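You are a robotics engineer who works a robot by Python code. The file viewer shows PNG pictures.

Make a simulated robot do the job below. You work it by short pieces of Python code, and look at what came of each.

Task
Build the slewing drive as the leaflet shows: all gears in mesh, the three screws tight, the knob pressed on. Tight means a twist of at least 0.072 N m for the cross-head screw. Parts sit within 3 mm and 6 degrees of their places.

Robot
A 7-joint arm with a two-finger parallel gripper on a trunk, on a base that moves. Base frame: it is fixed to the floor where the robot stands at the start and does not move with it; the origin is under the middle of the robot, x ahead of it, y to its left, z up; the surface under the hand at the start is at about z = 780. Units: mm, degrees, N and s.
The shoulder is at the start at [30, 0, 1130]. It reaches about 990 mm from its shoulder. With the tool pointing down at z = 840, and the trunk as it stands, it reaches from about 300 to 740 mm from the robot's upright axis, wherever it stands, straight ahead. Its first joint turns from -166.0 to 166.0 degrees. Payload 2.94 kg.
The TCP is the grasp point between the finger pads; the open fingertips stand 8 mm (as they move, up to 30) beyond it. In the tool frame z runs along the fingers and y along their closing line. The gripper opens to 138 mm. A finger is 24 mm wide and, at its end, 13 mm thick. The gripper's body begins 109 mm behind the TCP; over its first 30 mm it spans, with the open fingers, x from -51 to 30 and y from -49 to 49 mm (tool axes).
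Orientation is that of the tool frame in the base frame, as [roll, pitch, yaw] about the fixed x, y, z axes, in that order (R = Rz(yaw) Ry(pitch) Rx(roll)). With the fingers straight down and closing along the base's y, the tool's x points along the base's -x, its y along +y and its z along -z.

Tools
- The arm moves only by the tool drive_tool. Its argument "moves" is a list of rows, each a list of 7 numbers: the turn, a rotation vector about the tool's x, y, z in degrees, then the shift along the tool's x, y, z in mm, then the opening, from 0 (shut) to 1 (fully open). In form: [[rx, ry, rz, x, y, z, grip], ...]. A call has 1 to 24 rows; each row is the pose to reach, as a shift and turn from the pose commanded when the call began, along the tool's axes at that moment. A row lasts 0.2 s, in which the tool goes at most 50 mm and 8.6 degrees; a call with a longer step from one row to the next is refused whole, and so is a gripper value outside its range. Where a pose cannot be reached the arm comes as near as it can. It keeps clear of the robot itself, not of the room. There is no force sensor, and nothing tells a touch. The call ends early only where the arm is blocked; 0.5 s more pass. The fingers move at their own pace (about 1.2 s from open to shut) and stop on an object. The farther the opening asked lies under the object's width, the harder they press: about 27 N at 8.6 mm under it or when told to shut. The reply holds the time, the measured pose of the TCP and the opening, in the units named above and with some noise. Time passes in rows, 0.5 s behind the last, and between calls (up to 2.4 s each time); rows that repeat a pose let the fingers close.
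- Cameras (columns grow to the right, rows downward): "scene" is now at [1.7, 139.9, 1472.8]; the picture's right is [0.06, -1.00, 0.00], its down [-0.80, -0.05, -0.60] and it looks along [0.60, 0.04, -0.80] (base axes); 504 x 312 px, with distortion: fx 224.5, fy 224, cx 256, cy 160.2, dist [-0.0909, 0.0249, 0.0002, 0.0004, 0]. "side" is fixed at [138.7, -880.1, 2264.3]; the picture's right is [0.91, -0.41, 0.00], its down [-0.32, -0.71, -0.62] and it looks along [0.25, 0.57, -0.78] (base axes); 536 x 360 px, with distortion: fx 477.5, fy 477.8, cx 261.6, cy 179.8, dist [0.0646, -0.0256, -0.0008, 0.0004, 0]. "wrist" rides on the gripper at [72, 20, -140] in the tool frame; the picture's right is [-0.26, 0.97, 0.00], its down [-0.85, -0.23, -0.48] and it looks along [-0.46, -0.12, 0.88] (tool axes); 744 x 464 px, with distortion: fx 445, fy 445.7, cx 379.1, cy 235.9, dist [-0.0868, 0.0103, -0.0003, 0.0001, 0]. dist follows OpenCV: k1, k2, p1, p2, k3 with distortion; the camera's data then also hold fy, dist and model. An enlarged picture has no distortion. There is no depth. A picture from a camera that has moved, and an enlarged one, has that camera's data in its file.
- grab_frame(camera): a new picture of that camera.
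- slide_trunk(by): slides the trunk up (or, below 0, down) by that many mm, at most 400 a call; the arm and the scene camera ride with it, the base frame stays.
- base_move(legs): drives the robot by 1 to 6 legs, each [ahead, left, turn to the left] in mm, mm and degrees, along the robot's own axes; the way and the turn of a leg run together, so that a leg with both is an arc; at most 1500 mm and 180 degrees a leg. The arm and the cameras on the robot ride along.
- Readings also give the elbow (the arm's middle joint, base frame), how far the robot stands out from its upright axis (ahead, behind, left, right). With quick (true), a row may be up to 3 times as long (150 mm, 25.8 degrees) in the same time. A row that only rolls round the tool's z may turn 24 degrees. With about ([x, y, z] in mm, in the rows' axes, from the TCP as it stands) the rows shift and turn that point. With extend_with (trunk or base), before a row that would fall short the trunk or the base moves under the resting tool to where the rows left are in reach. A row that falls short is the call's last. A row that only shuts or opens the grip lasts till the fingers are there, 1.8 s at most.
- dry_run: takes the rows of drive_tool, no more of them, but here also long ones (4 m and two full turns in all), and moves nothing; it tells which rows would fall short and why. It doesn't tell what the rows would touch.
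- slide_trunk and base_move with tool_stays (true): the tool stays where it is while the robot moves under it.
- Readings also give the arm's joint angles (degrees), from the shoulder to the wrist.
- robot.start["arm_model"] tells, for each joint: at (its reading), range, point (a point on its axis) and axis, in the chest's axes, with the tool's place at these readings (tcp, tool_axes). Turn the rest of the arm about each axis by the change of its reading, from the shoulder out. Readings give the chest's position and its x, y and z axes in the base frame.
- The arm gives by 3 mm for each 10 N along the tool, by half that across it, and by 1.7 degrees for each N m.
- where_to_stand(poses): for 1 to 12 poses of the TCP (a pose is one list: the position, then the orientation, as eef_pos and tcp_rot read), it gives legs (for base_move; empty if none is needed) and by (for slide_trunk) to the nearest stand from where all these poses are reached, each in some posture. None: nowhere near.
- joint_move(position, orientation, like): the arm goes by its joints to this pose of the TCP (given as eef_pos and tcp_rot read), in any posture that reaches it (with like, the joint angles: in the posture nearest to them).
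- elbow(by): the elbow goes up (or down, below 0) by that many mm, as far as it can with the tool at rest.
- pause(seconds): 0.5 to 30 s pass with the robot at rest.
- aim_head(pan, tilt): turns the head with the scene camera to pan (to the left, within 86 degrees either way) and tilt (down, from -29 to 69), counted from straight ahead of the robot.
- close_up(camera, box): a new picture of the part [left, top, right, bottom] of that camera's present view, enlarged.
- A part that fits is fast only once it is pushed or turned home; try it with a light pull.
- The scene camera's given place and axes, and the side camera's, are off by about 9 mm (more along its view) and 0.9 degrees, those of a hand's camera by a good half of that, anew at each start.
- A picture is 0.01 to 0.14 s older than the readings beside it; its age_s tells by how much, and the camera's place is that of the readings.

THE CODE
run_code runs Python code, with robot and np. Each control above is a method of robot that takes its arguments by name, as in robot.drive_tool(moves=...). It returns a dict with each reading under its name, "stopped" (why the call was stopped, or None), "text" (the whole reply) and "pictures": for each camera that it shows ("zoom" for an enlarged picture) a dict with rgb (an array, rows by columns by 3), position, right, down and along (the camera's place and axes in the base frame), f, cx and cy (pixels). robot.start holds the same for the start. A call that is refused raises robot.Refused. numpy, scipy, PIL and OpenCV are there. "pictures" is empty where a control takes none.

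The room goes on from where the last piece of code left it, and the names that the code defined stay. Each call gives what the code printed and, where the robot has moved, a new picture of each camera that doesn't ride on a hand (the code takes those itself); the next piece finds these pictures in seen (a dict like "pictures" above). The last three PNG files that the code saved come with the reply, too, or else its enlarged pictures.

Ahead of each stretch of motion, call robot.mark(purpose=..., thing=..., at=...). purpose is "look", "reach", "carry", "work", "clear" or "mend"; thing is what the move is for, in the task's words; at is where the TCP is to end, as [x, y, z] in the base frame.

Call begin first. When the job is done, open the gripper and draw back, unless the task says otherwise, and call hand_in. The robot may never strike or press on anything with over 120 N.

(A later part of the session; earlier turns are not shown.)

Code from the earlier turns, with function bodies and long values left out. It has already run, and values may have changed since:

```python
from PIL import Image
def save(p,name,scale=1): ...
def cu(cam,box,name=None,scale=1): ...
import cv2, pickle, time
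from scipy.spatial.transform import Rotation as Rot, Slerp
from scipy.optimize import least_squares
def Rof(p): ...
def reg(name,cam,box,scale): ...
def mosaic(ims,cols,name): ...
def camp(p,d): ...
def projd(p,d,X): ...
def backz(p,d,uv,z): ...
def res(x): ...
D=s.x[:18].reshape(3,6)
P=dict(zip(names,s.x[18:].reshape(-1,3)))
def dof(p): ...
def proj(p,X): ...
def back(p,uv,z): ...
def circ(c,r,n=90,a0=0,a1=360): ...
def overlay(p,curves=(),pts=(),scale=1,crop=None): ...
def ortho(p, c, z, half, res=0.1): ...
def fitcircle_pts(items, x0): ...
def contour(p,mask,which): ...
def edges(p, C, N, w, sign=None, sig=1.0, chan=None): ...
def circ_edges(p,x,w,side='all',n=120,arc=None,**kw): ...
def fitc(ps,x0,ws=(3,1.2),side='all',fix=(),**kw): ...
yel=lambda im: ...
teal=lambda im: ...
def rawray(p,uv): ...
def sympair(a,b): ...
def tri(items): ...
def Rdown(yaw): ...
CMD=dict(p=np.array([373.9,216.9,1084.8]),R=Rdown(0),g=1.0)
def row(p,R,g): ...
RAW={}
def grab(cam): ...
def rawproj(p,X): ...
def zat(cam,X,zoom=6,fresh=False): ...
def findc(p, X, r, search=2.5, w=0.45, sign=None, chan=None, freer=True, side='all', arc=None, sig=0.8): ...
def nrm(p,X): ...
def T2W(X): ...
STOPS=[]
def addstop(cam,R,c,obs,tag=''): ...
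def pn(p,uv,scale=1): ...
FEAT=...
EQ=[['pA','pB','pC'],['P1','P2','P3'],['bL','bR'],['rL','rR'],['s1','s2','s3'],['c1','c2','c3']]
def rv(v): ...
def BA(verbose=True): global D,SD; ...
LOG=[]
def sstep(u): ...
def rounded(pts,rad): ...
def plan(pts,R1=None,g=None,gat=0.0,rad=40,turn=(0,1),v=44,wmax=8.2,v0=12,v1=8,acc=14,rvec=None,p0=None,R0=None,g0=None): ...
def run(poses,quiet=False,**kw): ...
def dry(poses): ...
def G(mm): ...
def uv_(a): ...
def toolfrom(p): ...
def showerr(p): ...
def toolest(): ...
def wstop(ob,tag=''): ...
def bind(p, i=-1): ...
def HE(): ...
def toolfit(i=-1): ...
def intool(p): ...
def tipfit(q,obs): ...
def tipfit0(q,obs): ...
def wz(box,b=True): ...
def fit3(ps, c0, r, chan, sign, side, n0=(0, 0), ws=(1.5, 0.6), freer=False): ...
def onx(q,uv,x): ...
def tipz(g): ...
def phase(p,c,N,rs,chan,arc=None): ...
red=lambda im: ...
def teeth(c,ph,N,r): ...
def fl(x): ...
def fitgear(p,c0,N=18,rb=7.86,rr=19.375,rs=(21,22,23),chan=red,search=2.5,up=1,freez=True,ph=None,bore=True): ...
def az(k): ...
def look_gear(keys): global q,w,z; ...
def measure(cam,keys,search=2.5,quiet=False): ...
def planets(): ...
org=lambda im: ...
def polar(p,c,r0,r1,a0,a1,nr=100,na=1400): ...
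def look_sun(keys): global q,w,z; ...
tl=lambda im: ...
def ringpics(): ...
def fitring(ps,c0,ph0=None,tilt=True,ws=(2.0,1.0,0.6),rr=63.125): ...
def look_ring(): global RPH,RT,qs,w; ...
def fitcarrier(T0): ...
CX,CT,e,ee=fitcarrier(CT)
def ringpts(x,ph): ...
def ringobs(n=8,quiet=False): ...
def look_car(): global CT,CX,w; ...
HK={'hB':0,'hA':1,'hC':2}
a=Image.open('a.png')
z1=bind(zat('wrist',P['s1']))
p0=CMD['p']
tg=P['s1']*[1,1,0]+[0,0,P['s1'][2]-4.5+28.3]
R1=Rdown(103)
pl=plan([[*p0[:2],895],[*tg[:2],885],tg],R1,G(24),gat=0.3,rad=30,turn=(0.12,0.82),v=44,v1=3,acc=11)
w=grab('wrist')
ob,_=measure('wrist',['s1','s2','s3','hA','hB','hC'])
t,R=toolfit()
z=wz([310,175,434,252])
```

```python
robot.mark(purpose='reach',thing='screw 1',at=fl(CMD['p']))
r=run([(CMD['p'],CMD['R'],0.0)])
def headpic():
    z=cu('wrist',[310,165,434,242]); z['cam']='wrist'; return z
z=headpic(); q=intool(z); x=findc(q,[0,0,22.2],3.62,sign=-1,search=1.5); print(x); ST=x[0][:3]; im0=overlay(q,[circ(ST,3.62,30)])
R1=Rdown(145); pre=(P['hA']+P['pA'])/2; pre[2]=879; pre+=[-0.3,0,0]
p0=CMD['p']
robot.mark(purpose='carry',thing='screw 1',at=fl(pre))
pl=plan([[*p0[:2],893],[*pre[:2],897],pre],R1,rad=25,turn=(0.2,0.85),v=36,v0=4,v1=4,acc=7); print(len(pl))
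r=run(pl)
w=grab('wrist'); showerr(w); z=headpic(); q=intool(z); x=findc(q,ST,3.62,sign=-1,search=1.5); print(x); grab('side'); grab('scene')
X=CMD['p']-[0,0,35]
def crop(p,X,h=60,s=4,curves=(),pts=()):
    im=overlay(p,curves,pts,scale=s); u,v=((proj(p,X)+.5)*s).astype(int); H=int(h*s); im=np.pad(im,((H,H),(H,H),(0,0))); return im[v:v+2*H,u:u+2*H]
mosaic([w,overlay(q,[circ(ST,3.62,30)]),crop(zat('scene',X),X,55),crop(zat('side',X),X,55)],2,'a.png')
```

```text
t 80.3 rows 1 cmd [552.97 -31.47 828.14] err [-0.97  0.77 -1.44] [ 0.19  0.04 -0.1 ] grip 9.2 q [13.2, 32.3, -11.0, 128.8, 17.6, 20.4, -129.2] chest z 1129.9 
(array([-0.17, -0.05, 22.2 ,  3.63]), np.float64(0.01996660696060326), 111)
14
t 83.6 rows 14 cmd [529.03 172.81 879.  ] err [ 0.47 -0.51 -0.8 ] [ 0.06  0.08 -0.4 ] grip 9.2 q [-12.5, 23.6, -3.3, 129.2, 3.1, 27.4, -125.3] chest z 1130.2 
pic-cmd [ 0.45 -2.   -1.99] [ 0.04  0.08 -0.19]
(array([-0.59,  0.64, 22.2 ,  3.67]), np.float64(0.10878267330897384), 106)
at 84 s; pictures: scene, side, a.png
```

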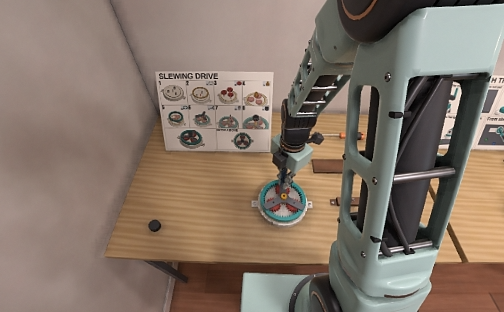

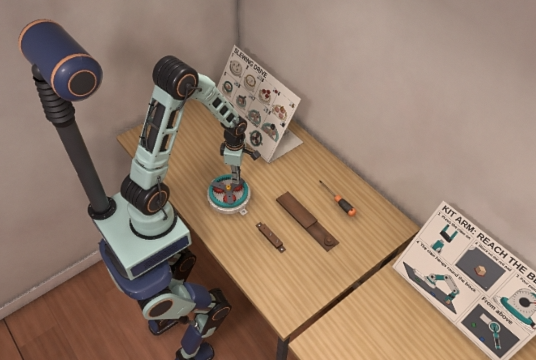

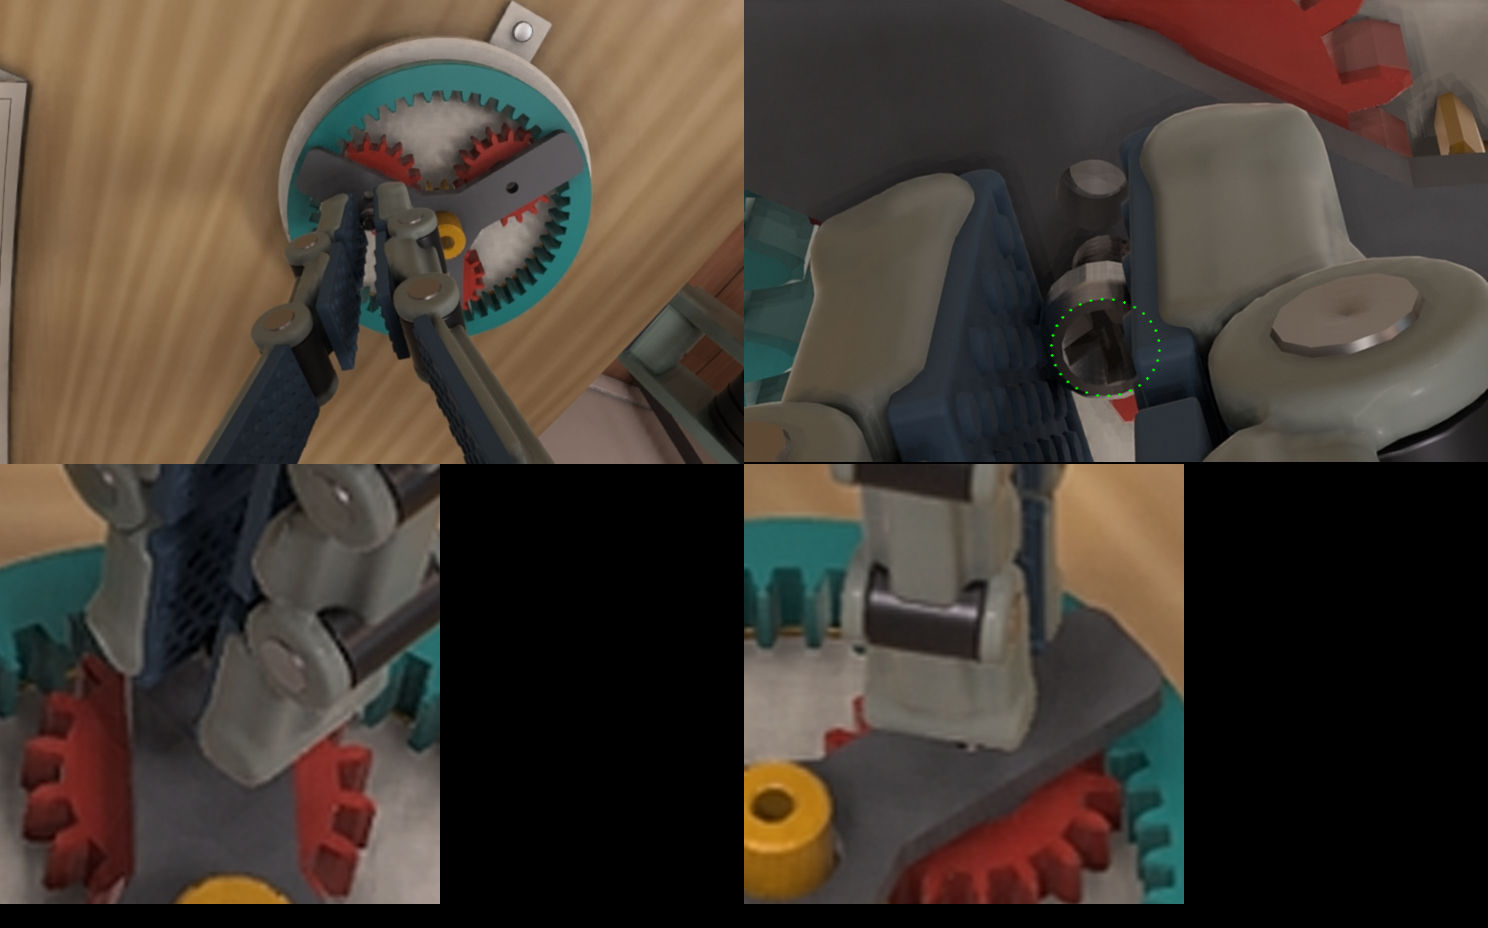

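```python
ob,_=measure('wrist',['hA','hC']); ob.update({k:(v[0],v[1],8e-4) for k,v in ringobs().items()}); wstop(ob,'s1 pre'); BA(); t,R=toolfit()
print('off',t-CMD['p'],np.degrees((R*CMD['R'].inv()).as_rotvec()))
print('hA in tool',R.inv().apply(P['hA']-t),'pA in tool',R.inv().apply(P['pA']-t))
def bright(p,g=2.2):
    q=dict(p); q['rgb']=np.clip(255*(p['rgb']/255.)**(1/g)*1.3-50,0,255).astype(np.uint8); return q
qb=bright(q); X=ST+[0,0,12]
a=crop(qb,X,130,2.5); b=crop(qb,X,130,2.5,[circ(ST,3.62,30),circ(ST+[0,0,4.2],4.55,30,-90,90),circ(ST+[0,0,14.2],2.4,12,-90,90),circ(ST+[0,0,16.2],2.4,12,-90,90),circ(R.inv().apply(P['hA']-t),2.86,24)])
mosaic([a,b],2,'a.png')
```

```text
hA[ 1.82 -1.79]r2.84e0.024 | hC[ 2.15 -1.44]r2.83e0.006
ring [ 0.69 -0.79 -1.54] [-0.01 -0.11] 0.01 302
D [ 4.18 -5.18  0.1   0.21 -0.17 -0.32] sd [0.18 0.28 0.48 0.04 0.04 0.04] cost 84.7 303 tip [12.18  7.86] pin [493.12 163.68 829.37] posts z 824.4375044596925 last e [ 0.25  0.55 -0.52 -0.04  0.04 -0.03]
off [-0.03 -1.22 -0.62] [ 0.07  0.12 -0.25]
hA in tool [ 0.21 -1.42 47.88] pA in tool [-0.27 -1.36 53.94]
at 84 s; pictures: a.png
```

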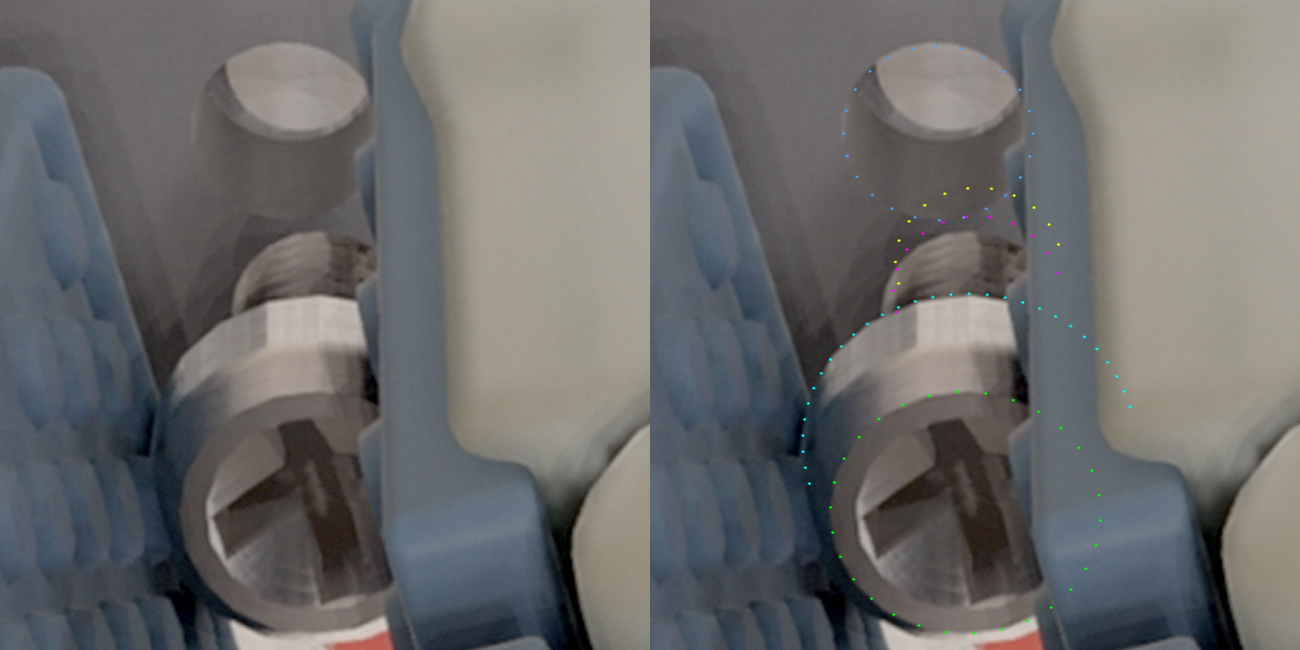

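```python
SL=14.1
tg=CMD['p']+CMD['R'].apply([0.15,-1.35,10.0])
robot.mark(purpose='carry',thing='screw 1',at=fl(tg))
r=run([(CMD['p']+CMD['R'].apply([0.15,-1.35,5.0]),CMD['R'],0.0),(CMD['p']+CMD['R'].apply([0.15,-1.35,8.5]),CMD['R'],0.0),(tg,CMD['R'],0.0)])
def locate(keys=('hA','hB','hC'),tag='',ba=True):
    global w
    w=grab('wrist'); ob,_=measure('wrist',keys,search=2.8); ob.update({k:(v[0],v[1],8e-4) for k,v in ringobs(quiet=True).items()}); wstop(ob,tag)
    st=STOPS[-1]; X=np.array([P[k] for k in ob]); o=np.array(list(ob.values()))
    def f(e):
        d=D[2]+e; q_=(X-st['c']-st['R']@d[:3])@(st['R']@rv(d[3:])); return np.r_[((q_[:,:2]/q_[:,2:]-o[:,:2])/o[:,2:]).ravel(),e/np.array([.5]*3+[.07]*3)]
    s=least_squares(f,np.zeros(6),loss='soft_l1',f_scale=2); st['e']=s.x; t,R=toolfit()
    print('loc cost',round(s.cost,1),'off',t-CMD['p'],np.degrees((R*CMD['R'].inv()).as_rotvec())); return t,R
def look_screw(K,keys):
    global q,z
    t,R=locate(keys); z=headpic(); q=intool(z); h=R.inv().apply(P['h'+K]-t); p_=R.inv().apply(P['p'+K]-t)
    print('hole - tip (tool)',h-ST-[0,0,SL],'post - tip',p_-ST-[0,0,SL]); X=ST+[0,0,8]; qb=bright(q)
    mosaic([crop(qb,X,110,2.5),crop(qb,X,110,2.5,[circ(ST,3.62,30),circ(ST+[0,0,4.2],4.55,30,-90,90),circ(ST+[0,0,12.9],2.5,12,-90,90),circ(h,2.86,24)])],2,'a.png')
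    return t,R,h,p_
t,R,h,p_=look_screw('A',['hB','hC'])
```

```text
t 84.4 rows 3 cmd [529.93 173.83 869.  ] err [-1.33  0.27 -0.6 ] [-0.05  0.28 -0.1 ] grip 9.2 q [-12.5, 25.1, -3.0, 129.2, 3.2, 25.9, -125.2] chest z 1130.2 
hB no | hC[0.98 0.53]r2.86e0.006
loc cost 1.9 off [-1.05 -1.01 -0.61] [-0.04  0.23 -0.2 ]
hole - tip (tool) [ 1.19 -0.53  1.59] post - tip [ 0.7  -0.49  7.65]
at 84 s; pictures: scene, side, a.png
```

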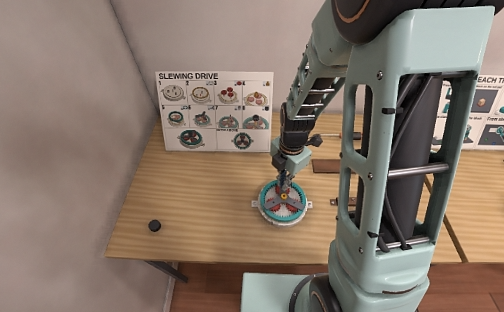

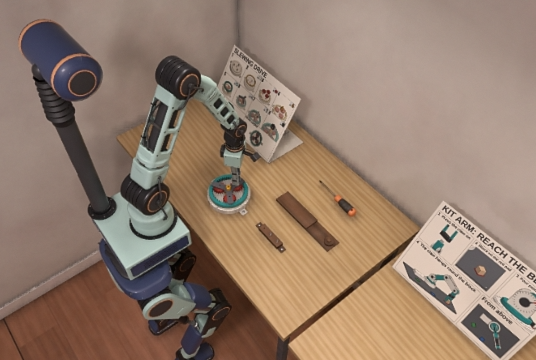

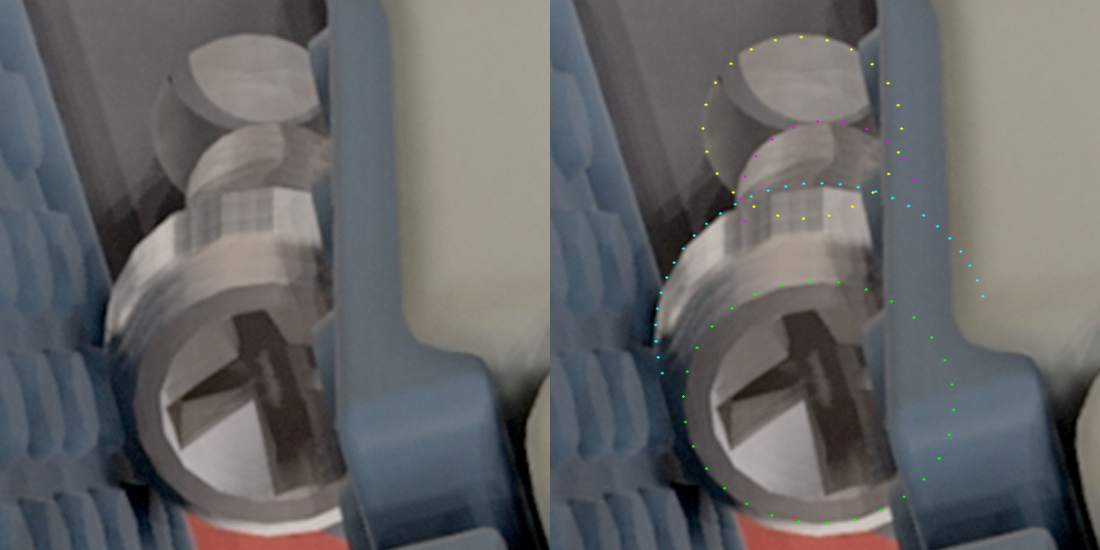

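```python
tg=CMD['p']+CMD['R'].apply([1.0,-0.5,0.8])
robot.mark(purpose='carry',thing='screw 1',at=fl(tg))
r=run([(tg,CMD['R'],0.0)])
t,R,h,p_=look_screw('A',['hB','hC'])
```

```text
t 84.9 rows 1 cmd [531.04 173.67 868.2 ] err [-0.44  0.43  0.1 ] [-0.05  0.28 -0.1 ] grip 9.2 q [-12.4, 25.5, -3.0, 128.8, 3.2, 25.9, -125.2] chest z 1130.2 
hB no | hC[ 0.55 -0.56]r2.86e0.006
loc cost 1.4 off [-0.04 -0.28 -0.89] [-0.04  0.27 -0.18]
hole - tip (tool) [-0.2   1.14  0.52] post - tip [-0.68  1.17  6.58]
at 85 s; pictures: scene, side, a.png
```

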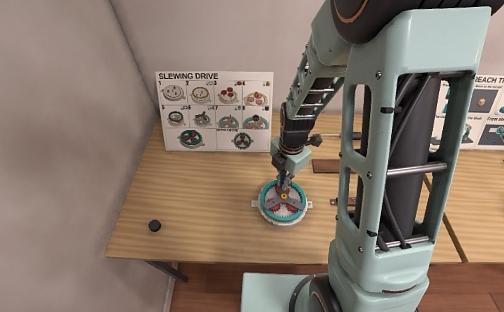

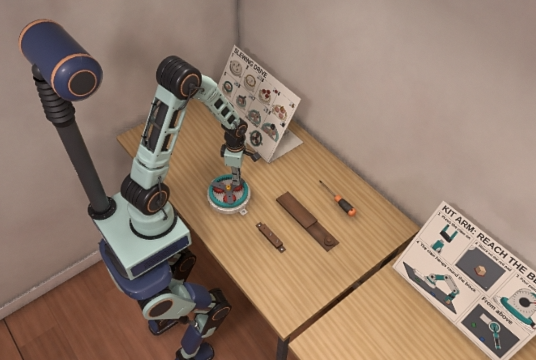

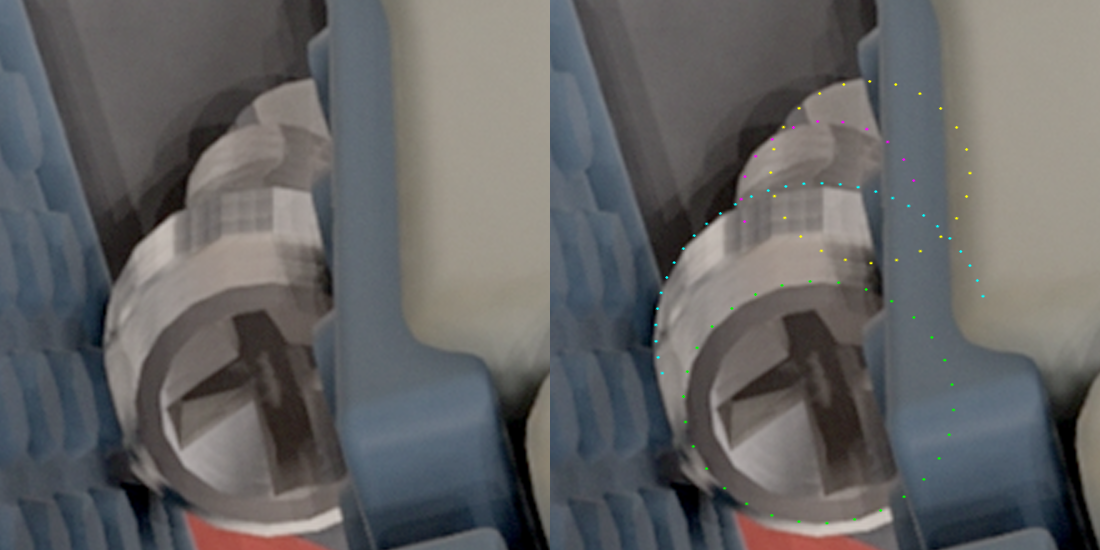

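```python
tg=CMD['p']+CMD['R'].apply([-0.25,0.8,0.0])
robot.mark(purpose='carry',thing='screw 1',at=fl(tg))
r=run([(tg,CMD['R'],0.0)])
t,R,h,p_=look_screw('A',['hC'])
print(r['chest position'],r['chest axes'])
```

```text
t 85.4 rows 1 cmd [530.37 173.15 868.2 ] err [-0.77 -0.45 -1.  ] [ 0.03  0.22 -0.1 ] grip 9.2 q [-12.2, 25.3, -3.0, 129.1, 3.2, 25.7, -125.4] chest z 1130.2 
hC[0.81 0.02]r2.87e0.006
loc cost 1.4 off [-0.26 -1.22 -0.85] [ 0.04  0.2  -0.2 ]
hole - tip (tool) [-0.31 -0.49  0.55] post - tip [-0.79 -0.44  6.61]
[163.3, 26.0, 1130.2] [[0.9754, 0.2203, 0.0001], [-0.2203, 0.9754, 0.0001], [-0.0001, -0.0001, 1.0]]
at 85 s; pictures: scene, side, a.png
```

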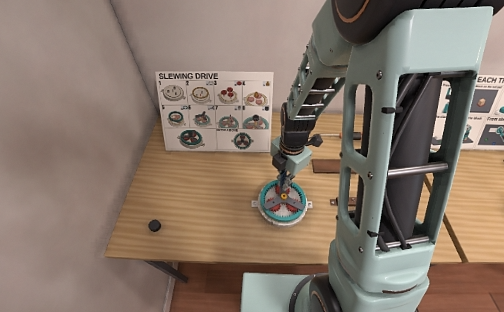

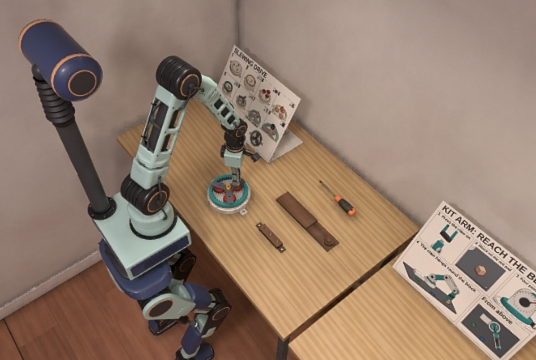

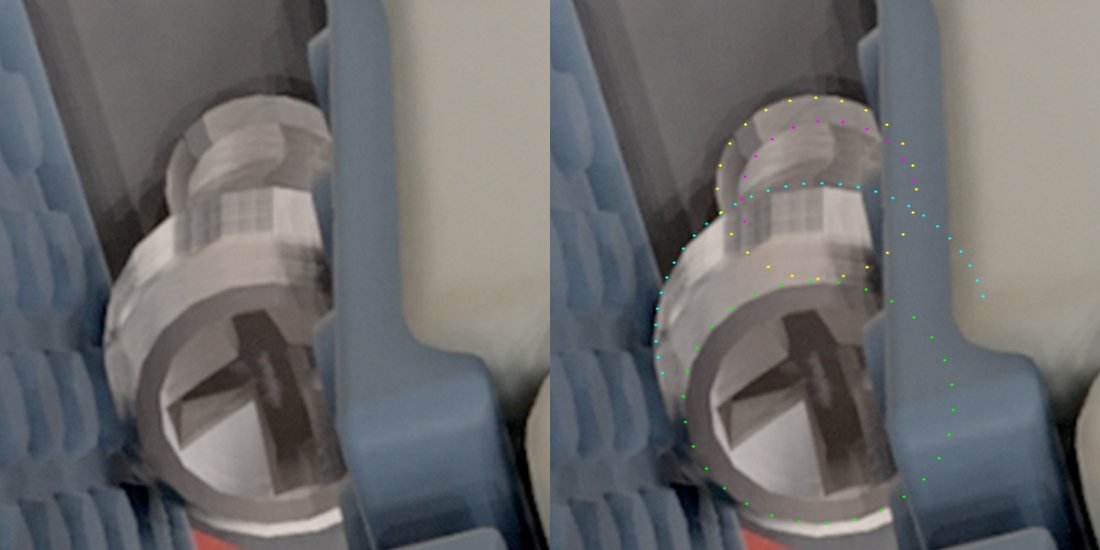

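```python
p0=CMD['p']; R0=CMD['R']
robot.mark(purpose='carry',thing='screw 1',at=fl(p0+R0.apply([-0.3,-0.1,4])))
r=run([(p0+R0.apply([-0.2,-0.05,1.0]),R0,0.0),(p0+R0.apply([-0.3,-0.1,2.4]),R0,0.0),(p0+R0.apply([-0.3,-0.1,4.0]),R0,0.0)])
t,R,h,p_=look_screw('A',['hC'])
```

```text
t 86.4 rows 3 cmd [530.18 173.41 864.2 ] err [-0.18 -0.11 -0.5 ] [-0.05  0.28 -0.1 ] grip 9.2 q [-12.2, 25.9, -2.9, 129.1, 3.2, 25.2, -125.3] chest z 1130.2 
hC[ 1.25 -0.47]r2.87e0.006
loc cost 2.8 off [ 0.   -0.69 -0.68] [-0.02  0.21 -0.2 ]
hole - tip (tool) [ 0.04  0.17 -3.28] post - tip [-0.44  0.21  2.79]
at 86 s; pictures: scene, side, a.png
```

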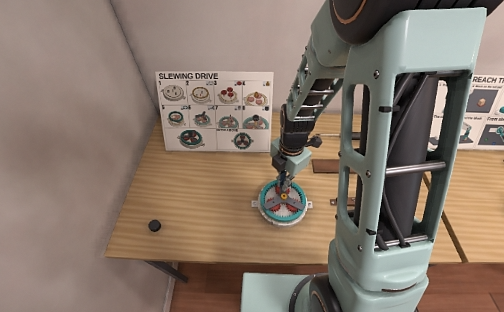

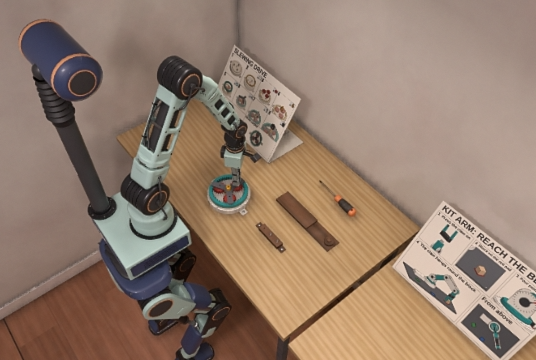

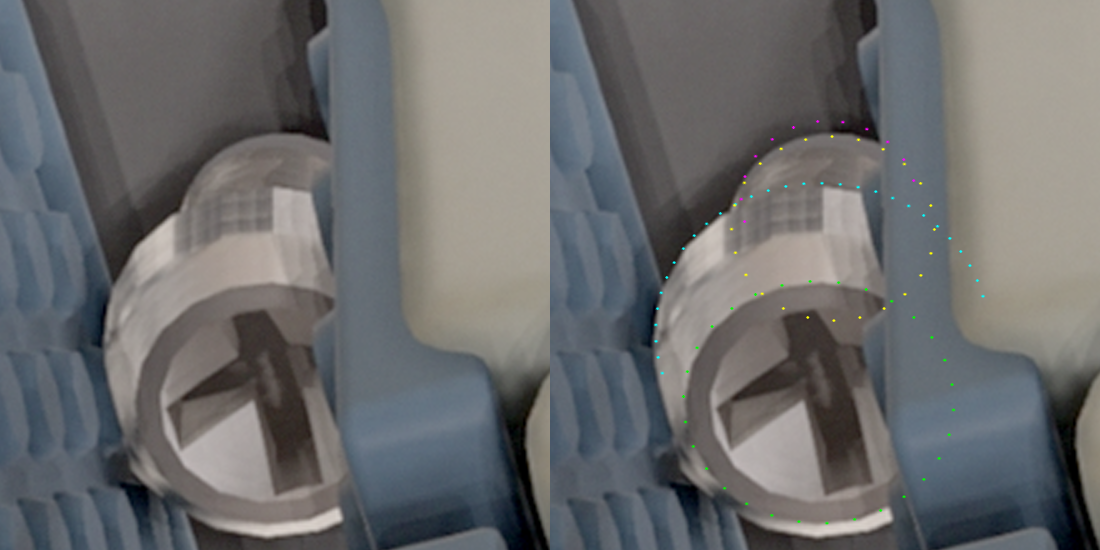

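```python
p0=CMD['p']; R0=CMD['R']
robot.mark(purpose='carry',thing='screw 1',at=fl(p0+R0.apply([-0.2,0,3.9])))
r=run([(p0+R0.apply([-0.2,0,1.8]),R0,0.0),(p0+R0.apply([-0.2,0,3.1]),R0,0.0),(p0+R0.apply([-0.2,0,3.9]),R0,0.0)])
t,R,h,p_=look_screw('A',['hC'])
x=findc(q,ST,3.62,sign=-1,search=0.8,arc=(120,400)); print(x)
```

```text
t 87.5 rows 3 cmd [530.02 173.52 860.3 ] err [-0.42  0.38  0.1 ] [-0.05  0.28 -0.1 ] grip 9.2 q [-12.1, 26.5, -2.7, 129.1, 3.3, 24.7, -125.4] chest z 1130.2 
hC[ 0.82 -1.06]r2.85e0.006
loc cost 1.9 off [-0.31 -0.77 -0.34] [-0.    0.29 -0.2 ]
hole - tip (tool) [ 0.49 -0.07 -6.84] post - tip [ 0.01 -0.04 -0.77]
(array([ 0.37, -0.39, 22.2 ,  3.76]), np.float64(0.10335155390984108), 93)
at 88 s; pictures: scene, side, a.png
```

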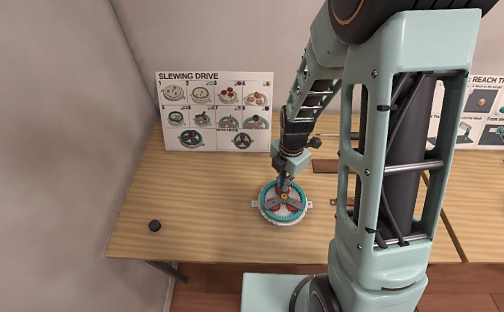

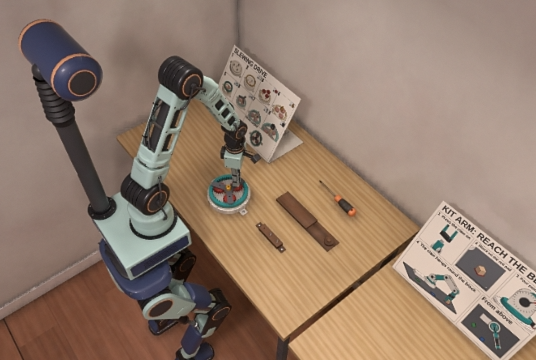

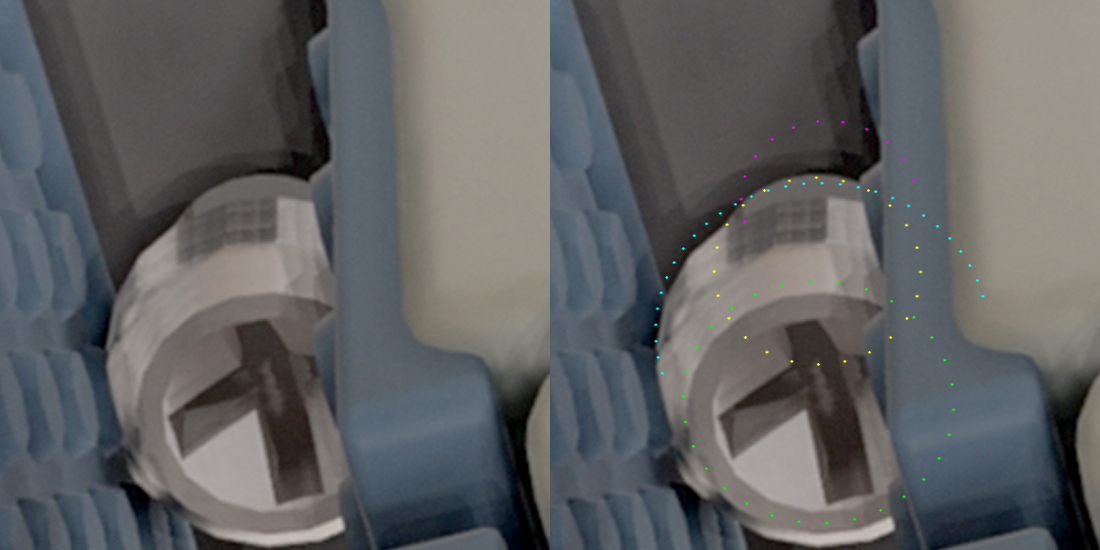

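```python
def twist(ang,dz,g=None,step=23.5,dxy=(0,0),p0=None,R0=None):
    # roll about the tool's axis (positive = clockwise from above), sinking by dz
    p0=CMD['p'] if p0 is None else p0; R0=CMD['R'] if R0 is None else R0; g=CMD['g'] if g is None else g
    A=abs(ang); n=int(np.ceil(A/step+1.0)); w_=np.ones(n); w_[0]=w_[-1]=0.5; u=np.cumsum(w_)/w_.sum()
    return [(p0+np.array([dxy[0],dxy[1],-dz])*x,R0*Rot.from_euler('z',ang*x,degrees=True),g) for x in u]
def runroll(poses,**kw):
    # rows as unwrapped rolls, so that a stroke may pass 180 degrees
    rows=[]; prev=0
    for q_ in poses:
        rw=row(*q_); a=rw[2] if np.hypot(rw[0],rw[1])<0.5 else None
        if a is not None:
            a=a+360*np.round((prev-a)/360); prev=a; rw[0]=rw[1]=0.0; rw[2]=a
        rows.append([float(x) for x in rw])
    r=robot.drive_tool(moves=rows,**kw); RAW.clear(); CMD.update(p=np.array(poses[-1][0],float),R=poses[-1][1],g=poses[-1][2])
    e=np.array(r['eef_pos'])-CMD['p']; er=np.degrees((Rot.from_euler('xyz',r['tcp_rot'],degrees=True)*CMD['R'].inv()).as_rotvec())
    LOG.append((CMD['p'].copy(),CMD['R'],e,er,r['grip_width'],r['joint angles'],r['t']))
    print('t',r['t'],'rows',len(rows),'cmd',CMD['p'],'err',e,er,'grip',r['grip_width'],'q',r['joint angles'],'STOP '+str(r['stopped']) if r['stopped'] else '')
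    if r['stopped'] or 'short' in r['text']: print(r['text']); raise RuntimeError('stopped')
    return r
robot.mark(purpose='work',thing='screw 1',at=fl(CMD['p']-[0,0,0.7]))
pl=twist(285,0.7); print(len(pl))
r=runroll(pl)
t,R=locate(['hB','hC']); z=headpic(); z1=z
r=run([(CMD['p'],CMD['R'],G(16))])
t,R=locate(['hB','hC']); z=bind(headpic())
def head(z,K,zg,search=1.5):
    x,e,n=findc(z,[*P['p'+K][:2],zg],3.62,search=search); c=camp(z,dof(z))[0]; d=x[:3]-c; ax=P['p'+K][:2]
    s=((ax-c[:2])@d[:2])/(d[:2]@d[:2]); H=c+s*d; return H,x,e
H,x,e=head(z,'A',838.2); print('head top',H,H[:2]-P['pA'][:2],x,e)
X=np.array([*P['pA'][:2],836]); mosaic([crop(bright(intool(z1)),ST+[0,0,2],110,2.5),crop(bright(z),X,110,2.5,[circ(x[:3],x[3],24)]),w['rgb'][:,100:650]],3,'a.png')
```

```text
14
t 90.7 rows 14 cmd [530.02 173.52 859.6 ] err [-0.12 -0.32  1.2 ] [-0.01 -0.14 -0.1 ] grip 9.2 q [-63.7, 49.2, -64.9, 129.3, 66.3, 48.5, 105.9] 
hB no | hC no
loc cost 1.7 off [-0.42 -0.49 -0.03] [ 0.04 -0.07 -0.07]
t 91.8 rows 1 cmd [530.02 173.52 859.6 ] err [0.48 0.08 1.5 ] [-0.01 -0.14  0.2 ] grip 15.7 q [-63.7, 49.1, -64.9, 129.2, 66.1, 48.5, 105.6] chest z 1129.5 
hB no | hC no
loc cost 2.1 off [ 0.6  -0.61  0.72] [ 0.03 -0.13  0.24]
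head top [529.46 172.91 837.97] [ 0.01 -0.02] [529.57 172.95 838.2    3.6 ] 0.013260304622996877
at 92 s; pictures: scene, side, a.png
```

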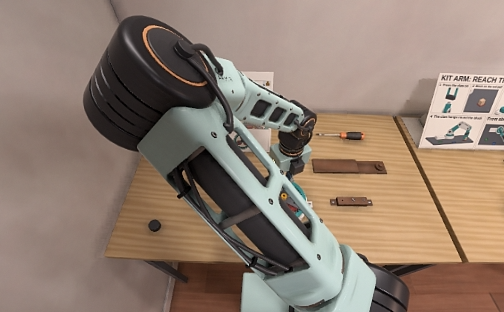

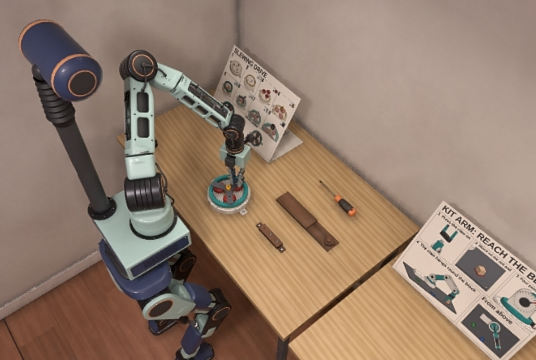

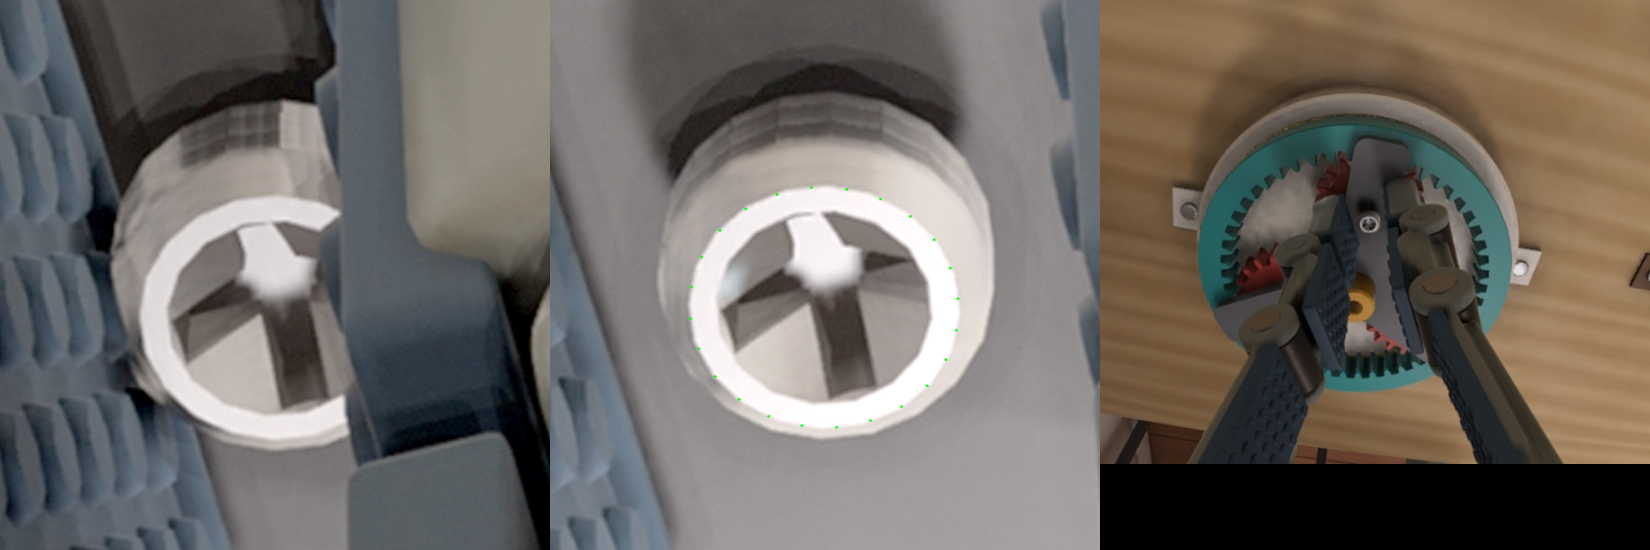

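```python
def crossang(z,H):
    # direction of the cross's arms (world, mod 90) from a level view of the head's top
    o=ortho(z,H,H[2]-0.35,3.2,0.025).astype(np.float32).mean(2); o=cv2.GaussianBlur(o,(0,0),2); gy,gx=np.gradient(o)
    n=o.shape[0]; yy,xx=np.mgrid[:n,:n]-(n-1)/2; m=(np.hypot(xx,yy)<2.4/0.025)
    Z=(m*np.hypot(gx,gy)*np.exp(4j*np.arctan2(-gx,-gy))).sum(); return (np.degrees(np.angle(Z))/4)%90
def yawof(R): d=R.apply([-1,0,0]); return np.degrees(np.arctan2(d[1],d[0]))
def see_head(K,zg,name='a.png'):
    t,R=locate([k for k in ['hA','hB','hC'] if k not in DONE and k[1]!=K]); z=bind(headpic()); H,x,e=head(z,K,zg)
    print('head z',round(H[2],2),'side',H[:2]-P['p'+K][:2],'r',round(x[3],2),round(e,3),'cross',round(crossang(z,H),1),'yaw',round(yawof(R),1),'tool-post',t-P['p'+K]*[1,1,0])
    im=crop(bright(z,1.6),H-[0,0,1.5],100,2,[circ(x[:3],x[3],24)])
    if name: Image.fromarray(im).save(name)
    return H,im
DONE=[]
def rewind(K,ang,zc,cxy):
    p0=CMD['p']; pl=twist(-ang,p0[2]-zc,G(16),dxy=np.array(cxy)-p0[:2])
    if CMD['g']<G(15): pl=[(p0,CMD['R'],G(16))]+pl
    return runroll(pl)
def stroke(ang,dz,g=0.0):
    return runroll([(CMD['p'],CMD['R'],g)]+twist(ang,dz,g))
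H,im0=see_head('A',838)
robot.mark(purpose='work',thing='screw 1',at=[529.6,173.5,861.3])
r=rewind('A',300,861.3,(529.6,173.5)); H,im1=see_head('A',838)
r=stroke(300,0.67); z1=crop(bright(intool(headpic()),1.6),ST+[0,0,3],100,2)
r=rewind('A',300,861.3,(529.6,173.5)); H,im2=see_head('A',837.3)
mosaic([im0,im1,z1,im2],4,'a.png')
```

```text
hB no | hC no
loc cost 2.0 off [ 0.59 -0.61  0.72] [ 0.03 -0.13  0.24]
head z 837.97 side [ 0.01 -0.02] r 3.61 0.013 cross 39.8 yaw -139.8 tool-post [  1.16  -0.01 860.32]
t 95.0 rows 14 cmd [529.6 173.5 861.3] err [0.3 0.8 0.7] [-0.26 -0.12  0.2 ] grip 16.0 q [-10.5, 26.0, -0.5, 129.4, -0.1, 24.5, -137.3] 
hB no | hC[-0.59 -0.5 ]r2.87e0.006
loc cost 14.5 off [-0.65 -0.37 -0.6 ] [-0.19 -0.09  0.32]
head z 837.62 side [0.08 0.11] r 3.58 0.012 cross 43.2 yaw 160.3 tool-post [ -0.51   0.2  860.7 ]
t 98.9 rows 15 cmd [529.6  173.5  860.63] err [0.5  0.6  1.07] [-0.08 -0.06 -0.3 ] grip 9.0 q [-64.2, 49.7, -65.6, 129.4, 66.6, 49.1, 105.8] 
t 102.6 rows 15 cmd [529.6 173.5 861.3] err [-0.2  0.1 -0.8] [-0.  -0.   0.4] grip 15.5 q [-10.7, 26.1, -0.9, 129.3, 0.8, 24.7, -138.6] 
hB no | hC[ 0.07 -1.14]r2.85e0.006
loc cost 12.6 off [-0.2  -0.55 -0.59] [0.   0.09 0.46]
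head z 836.97 side [0.05 0.06] r 3.58 0.012 cross 16.7 yaw 160.5 tool-post [ -0.06   0.03 860.71]
at 103 s; pictures: scene, side, a.png
```

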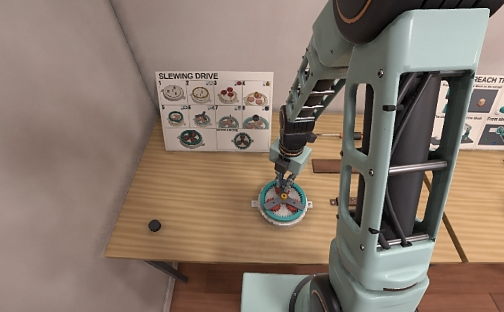

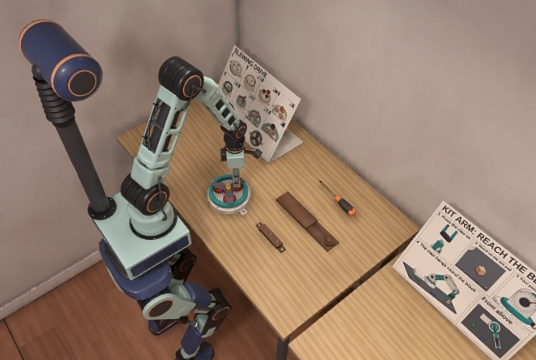

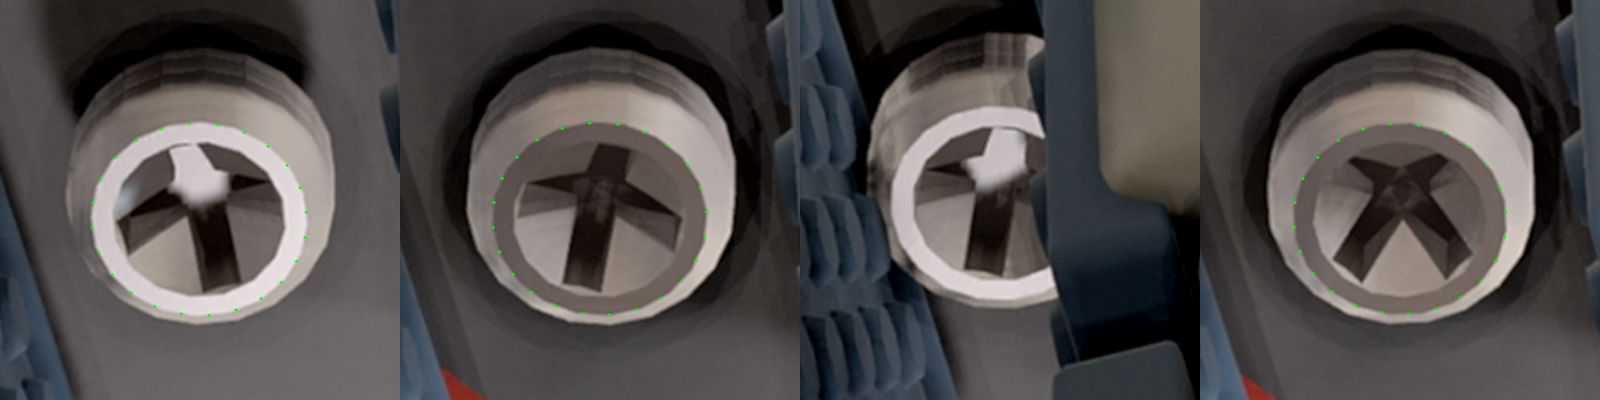

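```python
for k in ['hA','hB','hC']:
    for s_ in STOPS[-3:]: s_['obs'].pop(k,None)
def locate(keys=(),tag='',quiet=False):
    global w
    w=grab('wrist'); ob={k:(v[0],v[1],6e-4) for k,v in ringobs(quiet=True).items()}; ob.update(measure('wrist',keys,search=2.8,quiet=True)[0]); wstop(ob,tag)
    st=STOPS[-1]; X=np.array([P[k] for k in ob]); o=np.array(list(ob.values()))
    def f(e):
        d=D[2]+e; q_=(X-st['c']-st['R']@d[:3])@(st['R']@rv(d[3:])); return np.r_[((q_[:,:2]/q_[:,2:]-o[:,:2])/o[:,2:]).ravel(),e/np.array([.5]*3+[.07]*3)]
    s=least_squares(f,np.zeros(6),loss='soft_l1',f_scale=2); st['e']=s.x; t,R=toolfit()
    if not quiet: print('loc cost',round(s.cost,1),'off',t-CMD['p'],np.degrees((R*CMD['R'].inv()).as_rotvec()))
    return t,R
def holes(keys):
    for k in keys:
        p=bind(zat('wrist',P['h'+k])); x,e,n=findc(p,P['h'+k],2.86)
        if e<0.03 and abs(x[3]-2.86)<0.08: print('hole',k,'- post',x[:2]-P['p'+k][:2]); P['h'+k][:2]=x[:2]
def see_head(K,zg,name='a.png'):
    t,R=locate(); z=bind(headpic()); H,x,e=head(z,K,zg)
    print('head z',round(H[2],2),'side',H[:2]-P['p'+K][:2],'r',round(x[3],2),round(e,3),'cross',round(crossang(z,H),1),'yaw',round(yawof(R),1),'tool-post',t-P['p'+K]*[1,1,0])
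    im=crop(bright(z,1.6),H-[0,0,1.5],100,2,[circ(x[:3],x[3],24)])
    if name: Image.fromarray(im).save(name)
    return H,im
H,im0=see_head('A',837); holes('C')
robot.mark(purpose='work',thing='screw 1',at=[529.6,173.5,860.2])
r=stroke(310,0.69); r=rewind('A',310,861.1,(529.6,173.5)); H,im1=see_head('A',836.3); holes('C')
r=stroke(310,0.69); r=rewind('A',310,860.9,(529.6,173.5)); H,im2=see_head('A',835.6); holes('C')
mosaic([im0,im1,im2],3,'a.png')
```

```text
loc cost 1.9 off [-0.16 -0.83  0.03] [-0.03  0.05  0.42]
head z 837.12 side [-0.07 -0.09] r 3.6 0.012 cross 16.5 yaw 160.4 tool-post [ -0.02  -0.25 861.33]
hole C - post [ 0.01 -0.35]
t 106.4 rows 16 cmd [529.6  173.5  860.61] err [0.5  0.1  0.19] [ 0.31  0.06 -0.3 ] grip 8.7 q [-65.0, 51.4, -67.1, 129.4, 68.3, 51.0, 114.5] 
t 110.2 rows 16 cmd [529.6 173.5 861.1] err [ 0.2 -0.1 -0.5] [ 0.06 -0.13  0.5 ] grip 15.6 q [-11.6, 26.1, -1.9, 129.5, 1.8, 24.3, -139.4] 
loc cost 2.3 off [-0.32 -0.84 -0.5 ] [ 0.02 -0.17  0.41]
head z 836.49 side [-0.06 -0.08] r 3.6 0.011 cross 61.3 yaw 160.4 tool-post [ -0.18  -0.26 860.6 ]
hole C - post [-0.04 -0.32]
t 114.3 rows 16 cmd [529.6  173.5  860.41] err [-0.6   0.9  -0.31] [ 0.09  0.05 -0.2 ] grip 8.7 q [-65.3, 51.8, -67.3, 129.3, 68.5, 51.2, 114.5] 
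t 118.4 rows 16 cmd [529.6 173.5 860.9] err [-1.2  0.4  0.4] [ 0.19 -0.07  0.4 ] grip 15.3 q [-11.1, 26.3, -1.5, 129.5, 1.7, 24.2, -139.4] 
loc cost 4.4 off [-0.57 -1.12 -0.29] [ 0.1  -0.11  0.32]
head z 835.9 side [-0.04 -0.05] r 3.6 0.014 cross 24.0 yaw 160.3 tool-post [ -0.43  -0.54 860.61]
hole C - post [-0.01 -0.35]
at 118 s; pictures: scene, side, a.png
```

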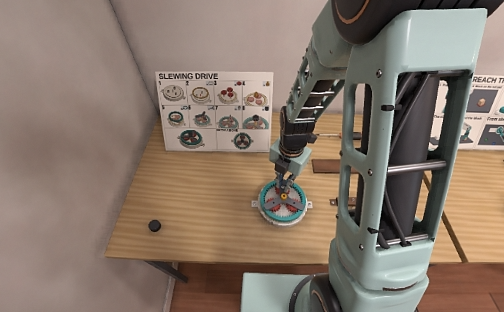

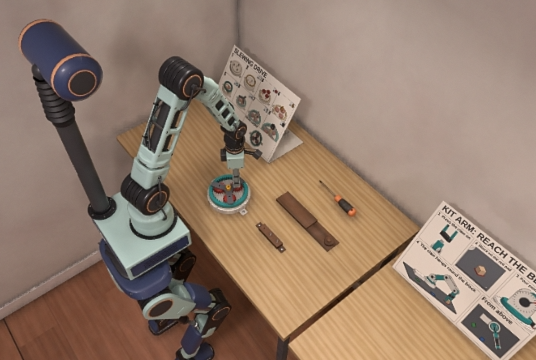

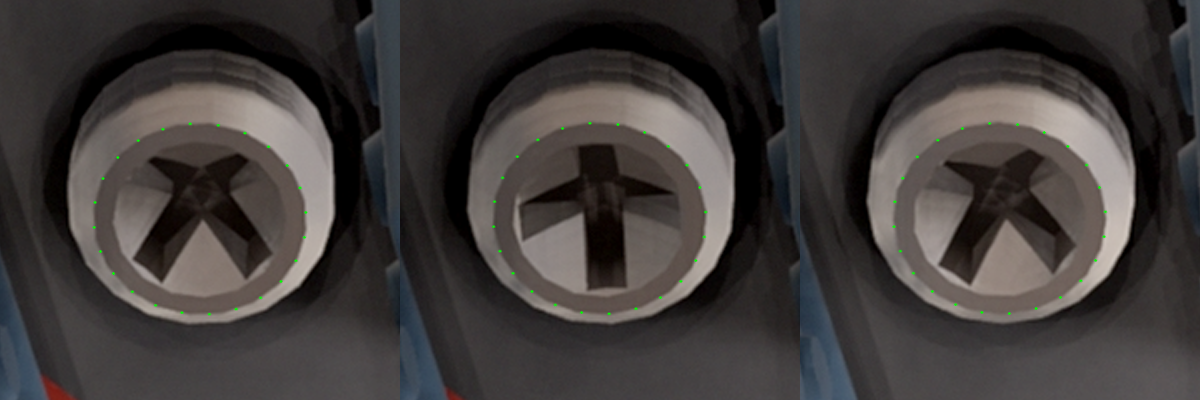

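```python
robot.mark(purpose='work',thing='screw 1',at=[529.6,173.5,860.1])
r=stroke(350,0.78)
r=run([(CMD['p'],CMD['R'],G(16))])
H,im0=see_head('A',835.1); DONE.append('hA'); HZ={'A':H[2]}
p0=CMD['p']; tg=P['s2']*[1,1,0]+[0.3,0,P['s2'][2]+23.6+1.0]; print(tg, yawof(CMD['R']))
# unwind on the way: the yaw goes from -190 to +103
rv_=-(103+190); pl=plan([[*p0[:2],895],[*tg[:2],885],tg],Rdown(103),G(24),gat=0.3,rad=30,turn=(0.05,0.85),v=30,v1=3,acc=11,rvec=[0,0,rv_],wmax=23); print(len(pl))
print((pl[-1][1]*Rdown(103).inv()).magnitude())
robot.mark(purpose='reach',thing='screw 2',at=fl(tg))
try: r=runroll(pl)
except robot.Refused as ex: print('refused',ex)
w=grab('wrist'); mosaic([im0,w],2,'a.png')
```

```text
t 122.7 rows 17 cmd [529.6  173.5  860.12] err [-1.    0.3  -0.52] [ 0.08 -0.12  0.1 ] grip 8.6 q [-67.6, 56.7, -71.3, 129.4, 72.2, 56.2, 152.0] 
t 123.3 rows 1 cmd [529.6  173.5  860.12] err [-1.    0.3  -0.22] [ 0.08 -0.12  0.  ] grip 15.9 q [-67.6, 56.6, -71.3, 129.4, 72.2, 56.2, 152.1] chest z 1130.2 
loc cost 1.1 off [-0.64 -0.56  0.12] [ 0.05 -0.07 -0.02]
head z 835.06 side [-0.05 -0.1 ] r 3.59 0.014 cross 31.8 yaw 170.0 tool-post [ -0.5    0.02 860.24]
[562.05 -66.24 828.95] 170.00000000000006
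18
4.526805137396626e-16
refused row 2 steps farther than a row can; nothing moved
at 123 s; pictures: scene, side, a.png
```

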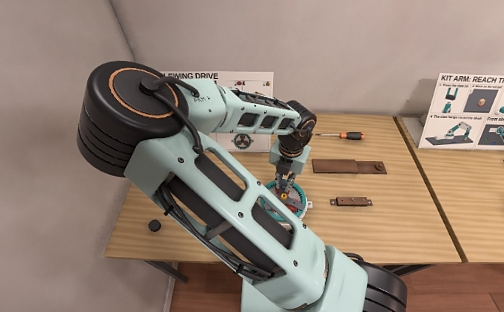

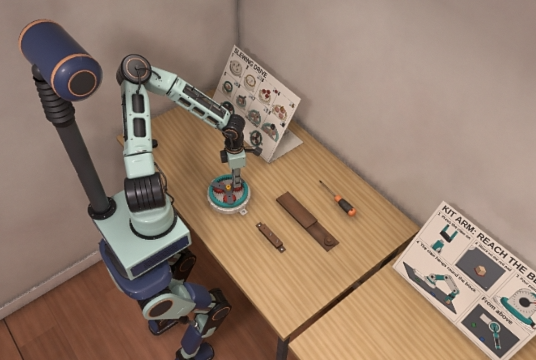

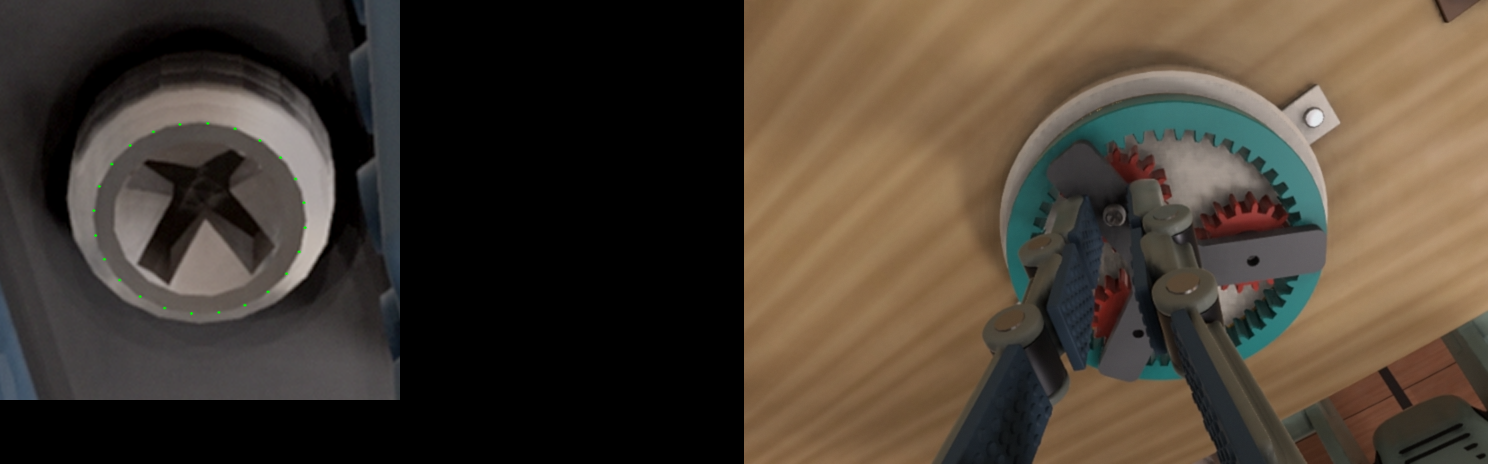

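```python
holes('BC')
robot.mark(purpose='reach',thing='screw 2',at=fl(tg))
r=runroll(pl,quick=True)
def at_rack(k):
    global z,q,w
    w=grab('wrist'); z=headpic(); q=intool(z); t,R=toolest(); c=R.inv().apply(P[k]-t)
    ob,_=measure('wrist',[s_ for s_ in ['s1','s2','s3'] if s_ not in GONE]); wstop(ob,k); BA(False); t,R=toolfit(); c=R.inv().apply(P[k]-t)
    x=findc(q,c,3.62,search=1); print('screw in tool',c,x,'off',t-CMD['p']); mosaic([w,overlay(bright(q,1.5),[circ(x[0][:3],3.62,30)])],2,'a.png'); return x[0][:3]
GONE=['s1']; c=at_rack('s2')
```

```text
hole B - post [-0.31 -0.52]
hole C - post [ 0.01 -0.34]
t 127.4 rows 18 cmd [562.05 -66.24 828.95] err [ 0.35 -1.26  0.45] [ 0.08  0.12 -0.1 ] grip 23.8 q [18.3, 33.4, -10.9, 125.6, 15.9, 22.5, -132.4] 
s2[ 0.1  -0.23]r3.62e0.012 | s3 no
screw in tool [-1.73  0.07 24.72] (array([-1.75, -0.04, 24.72,  3.63]), np.float64(0.010952127742737572), 120) off [ 0.19 -1.58  0.11]
at 127 s; pictures: scene, side, a.png
```

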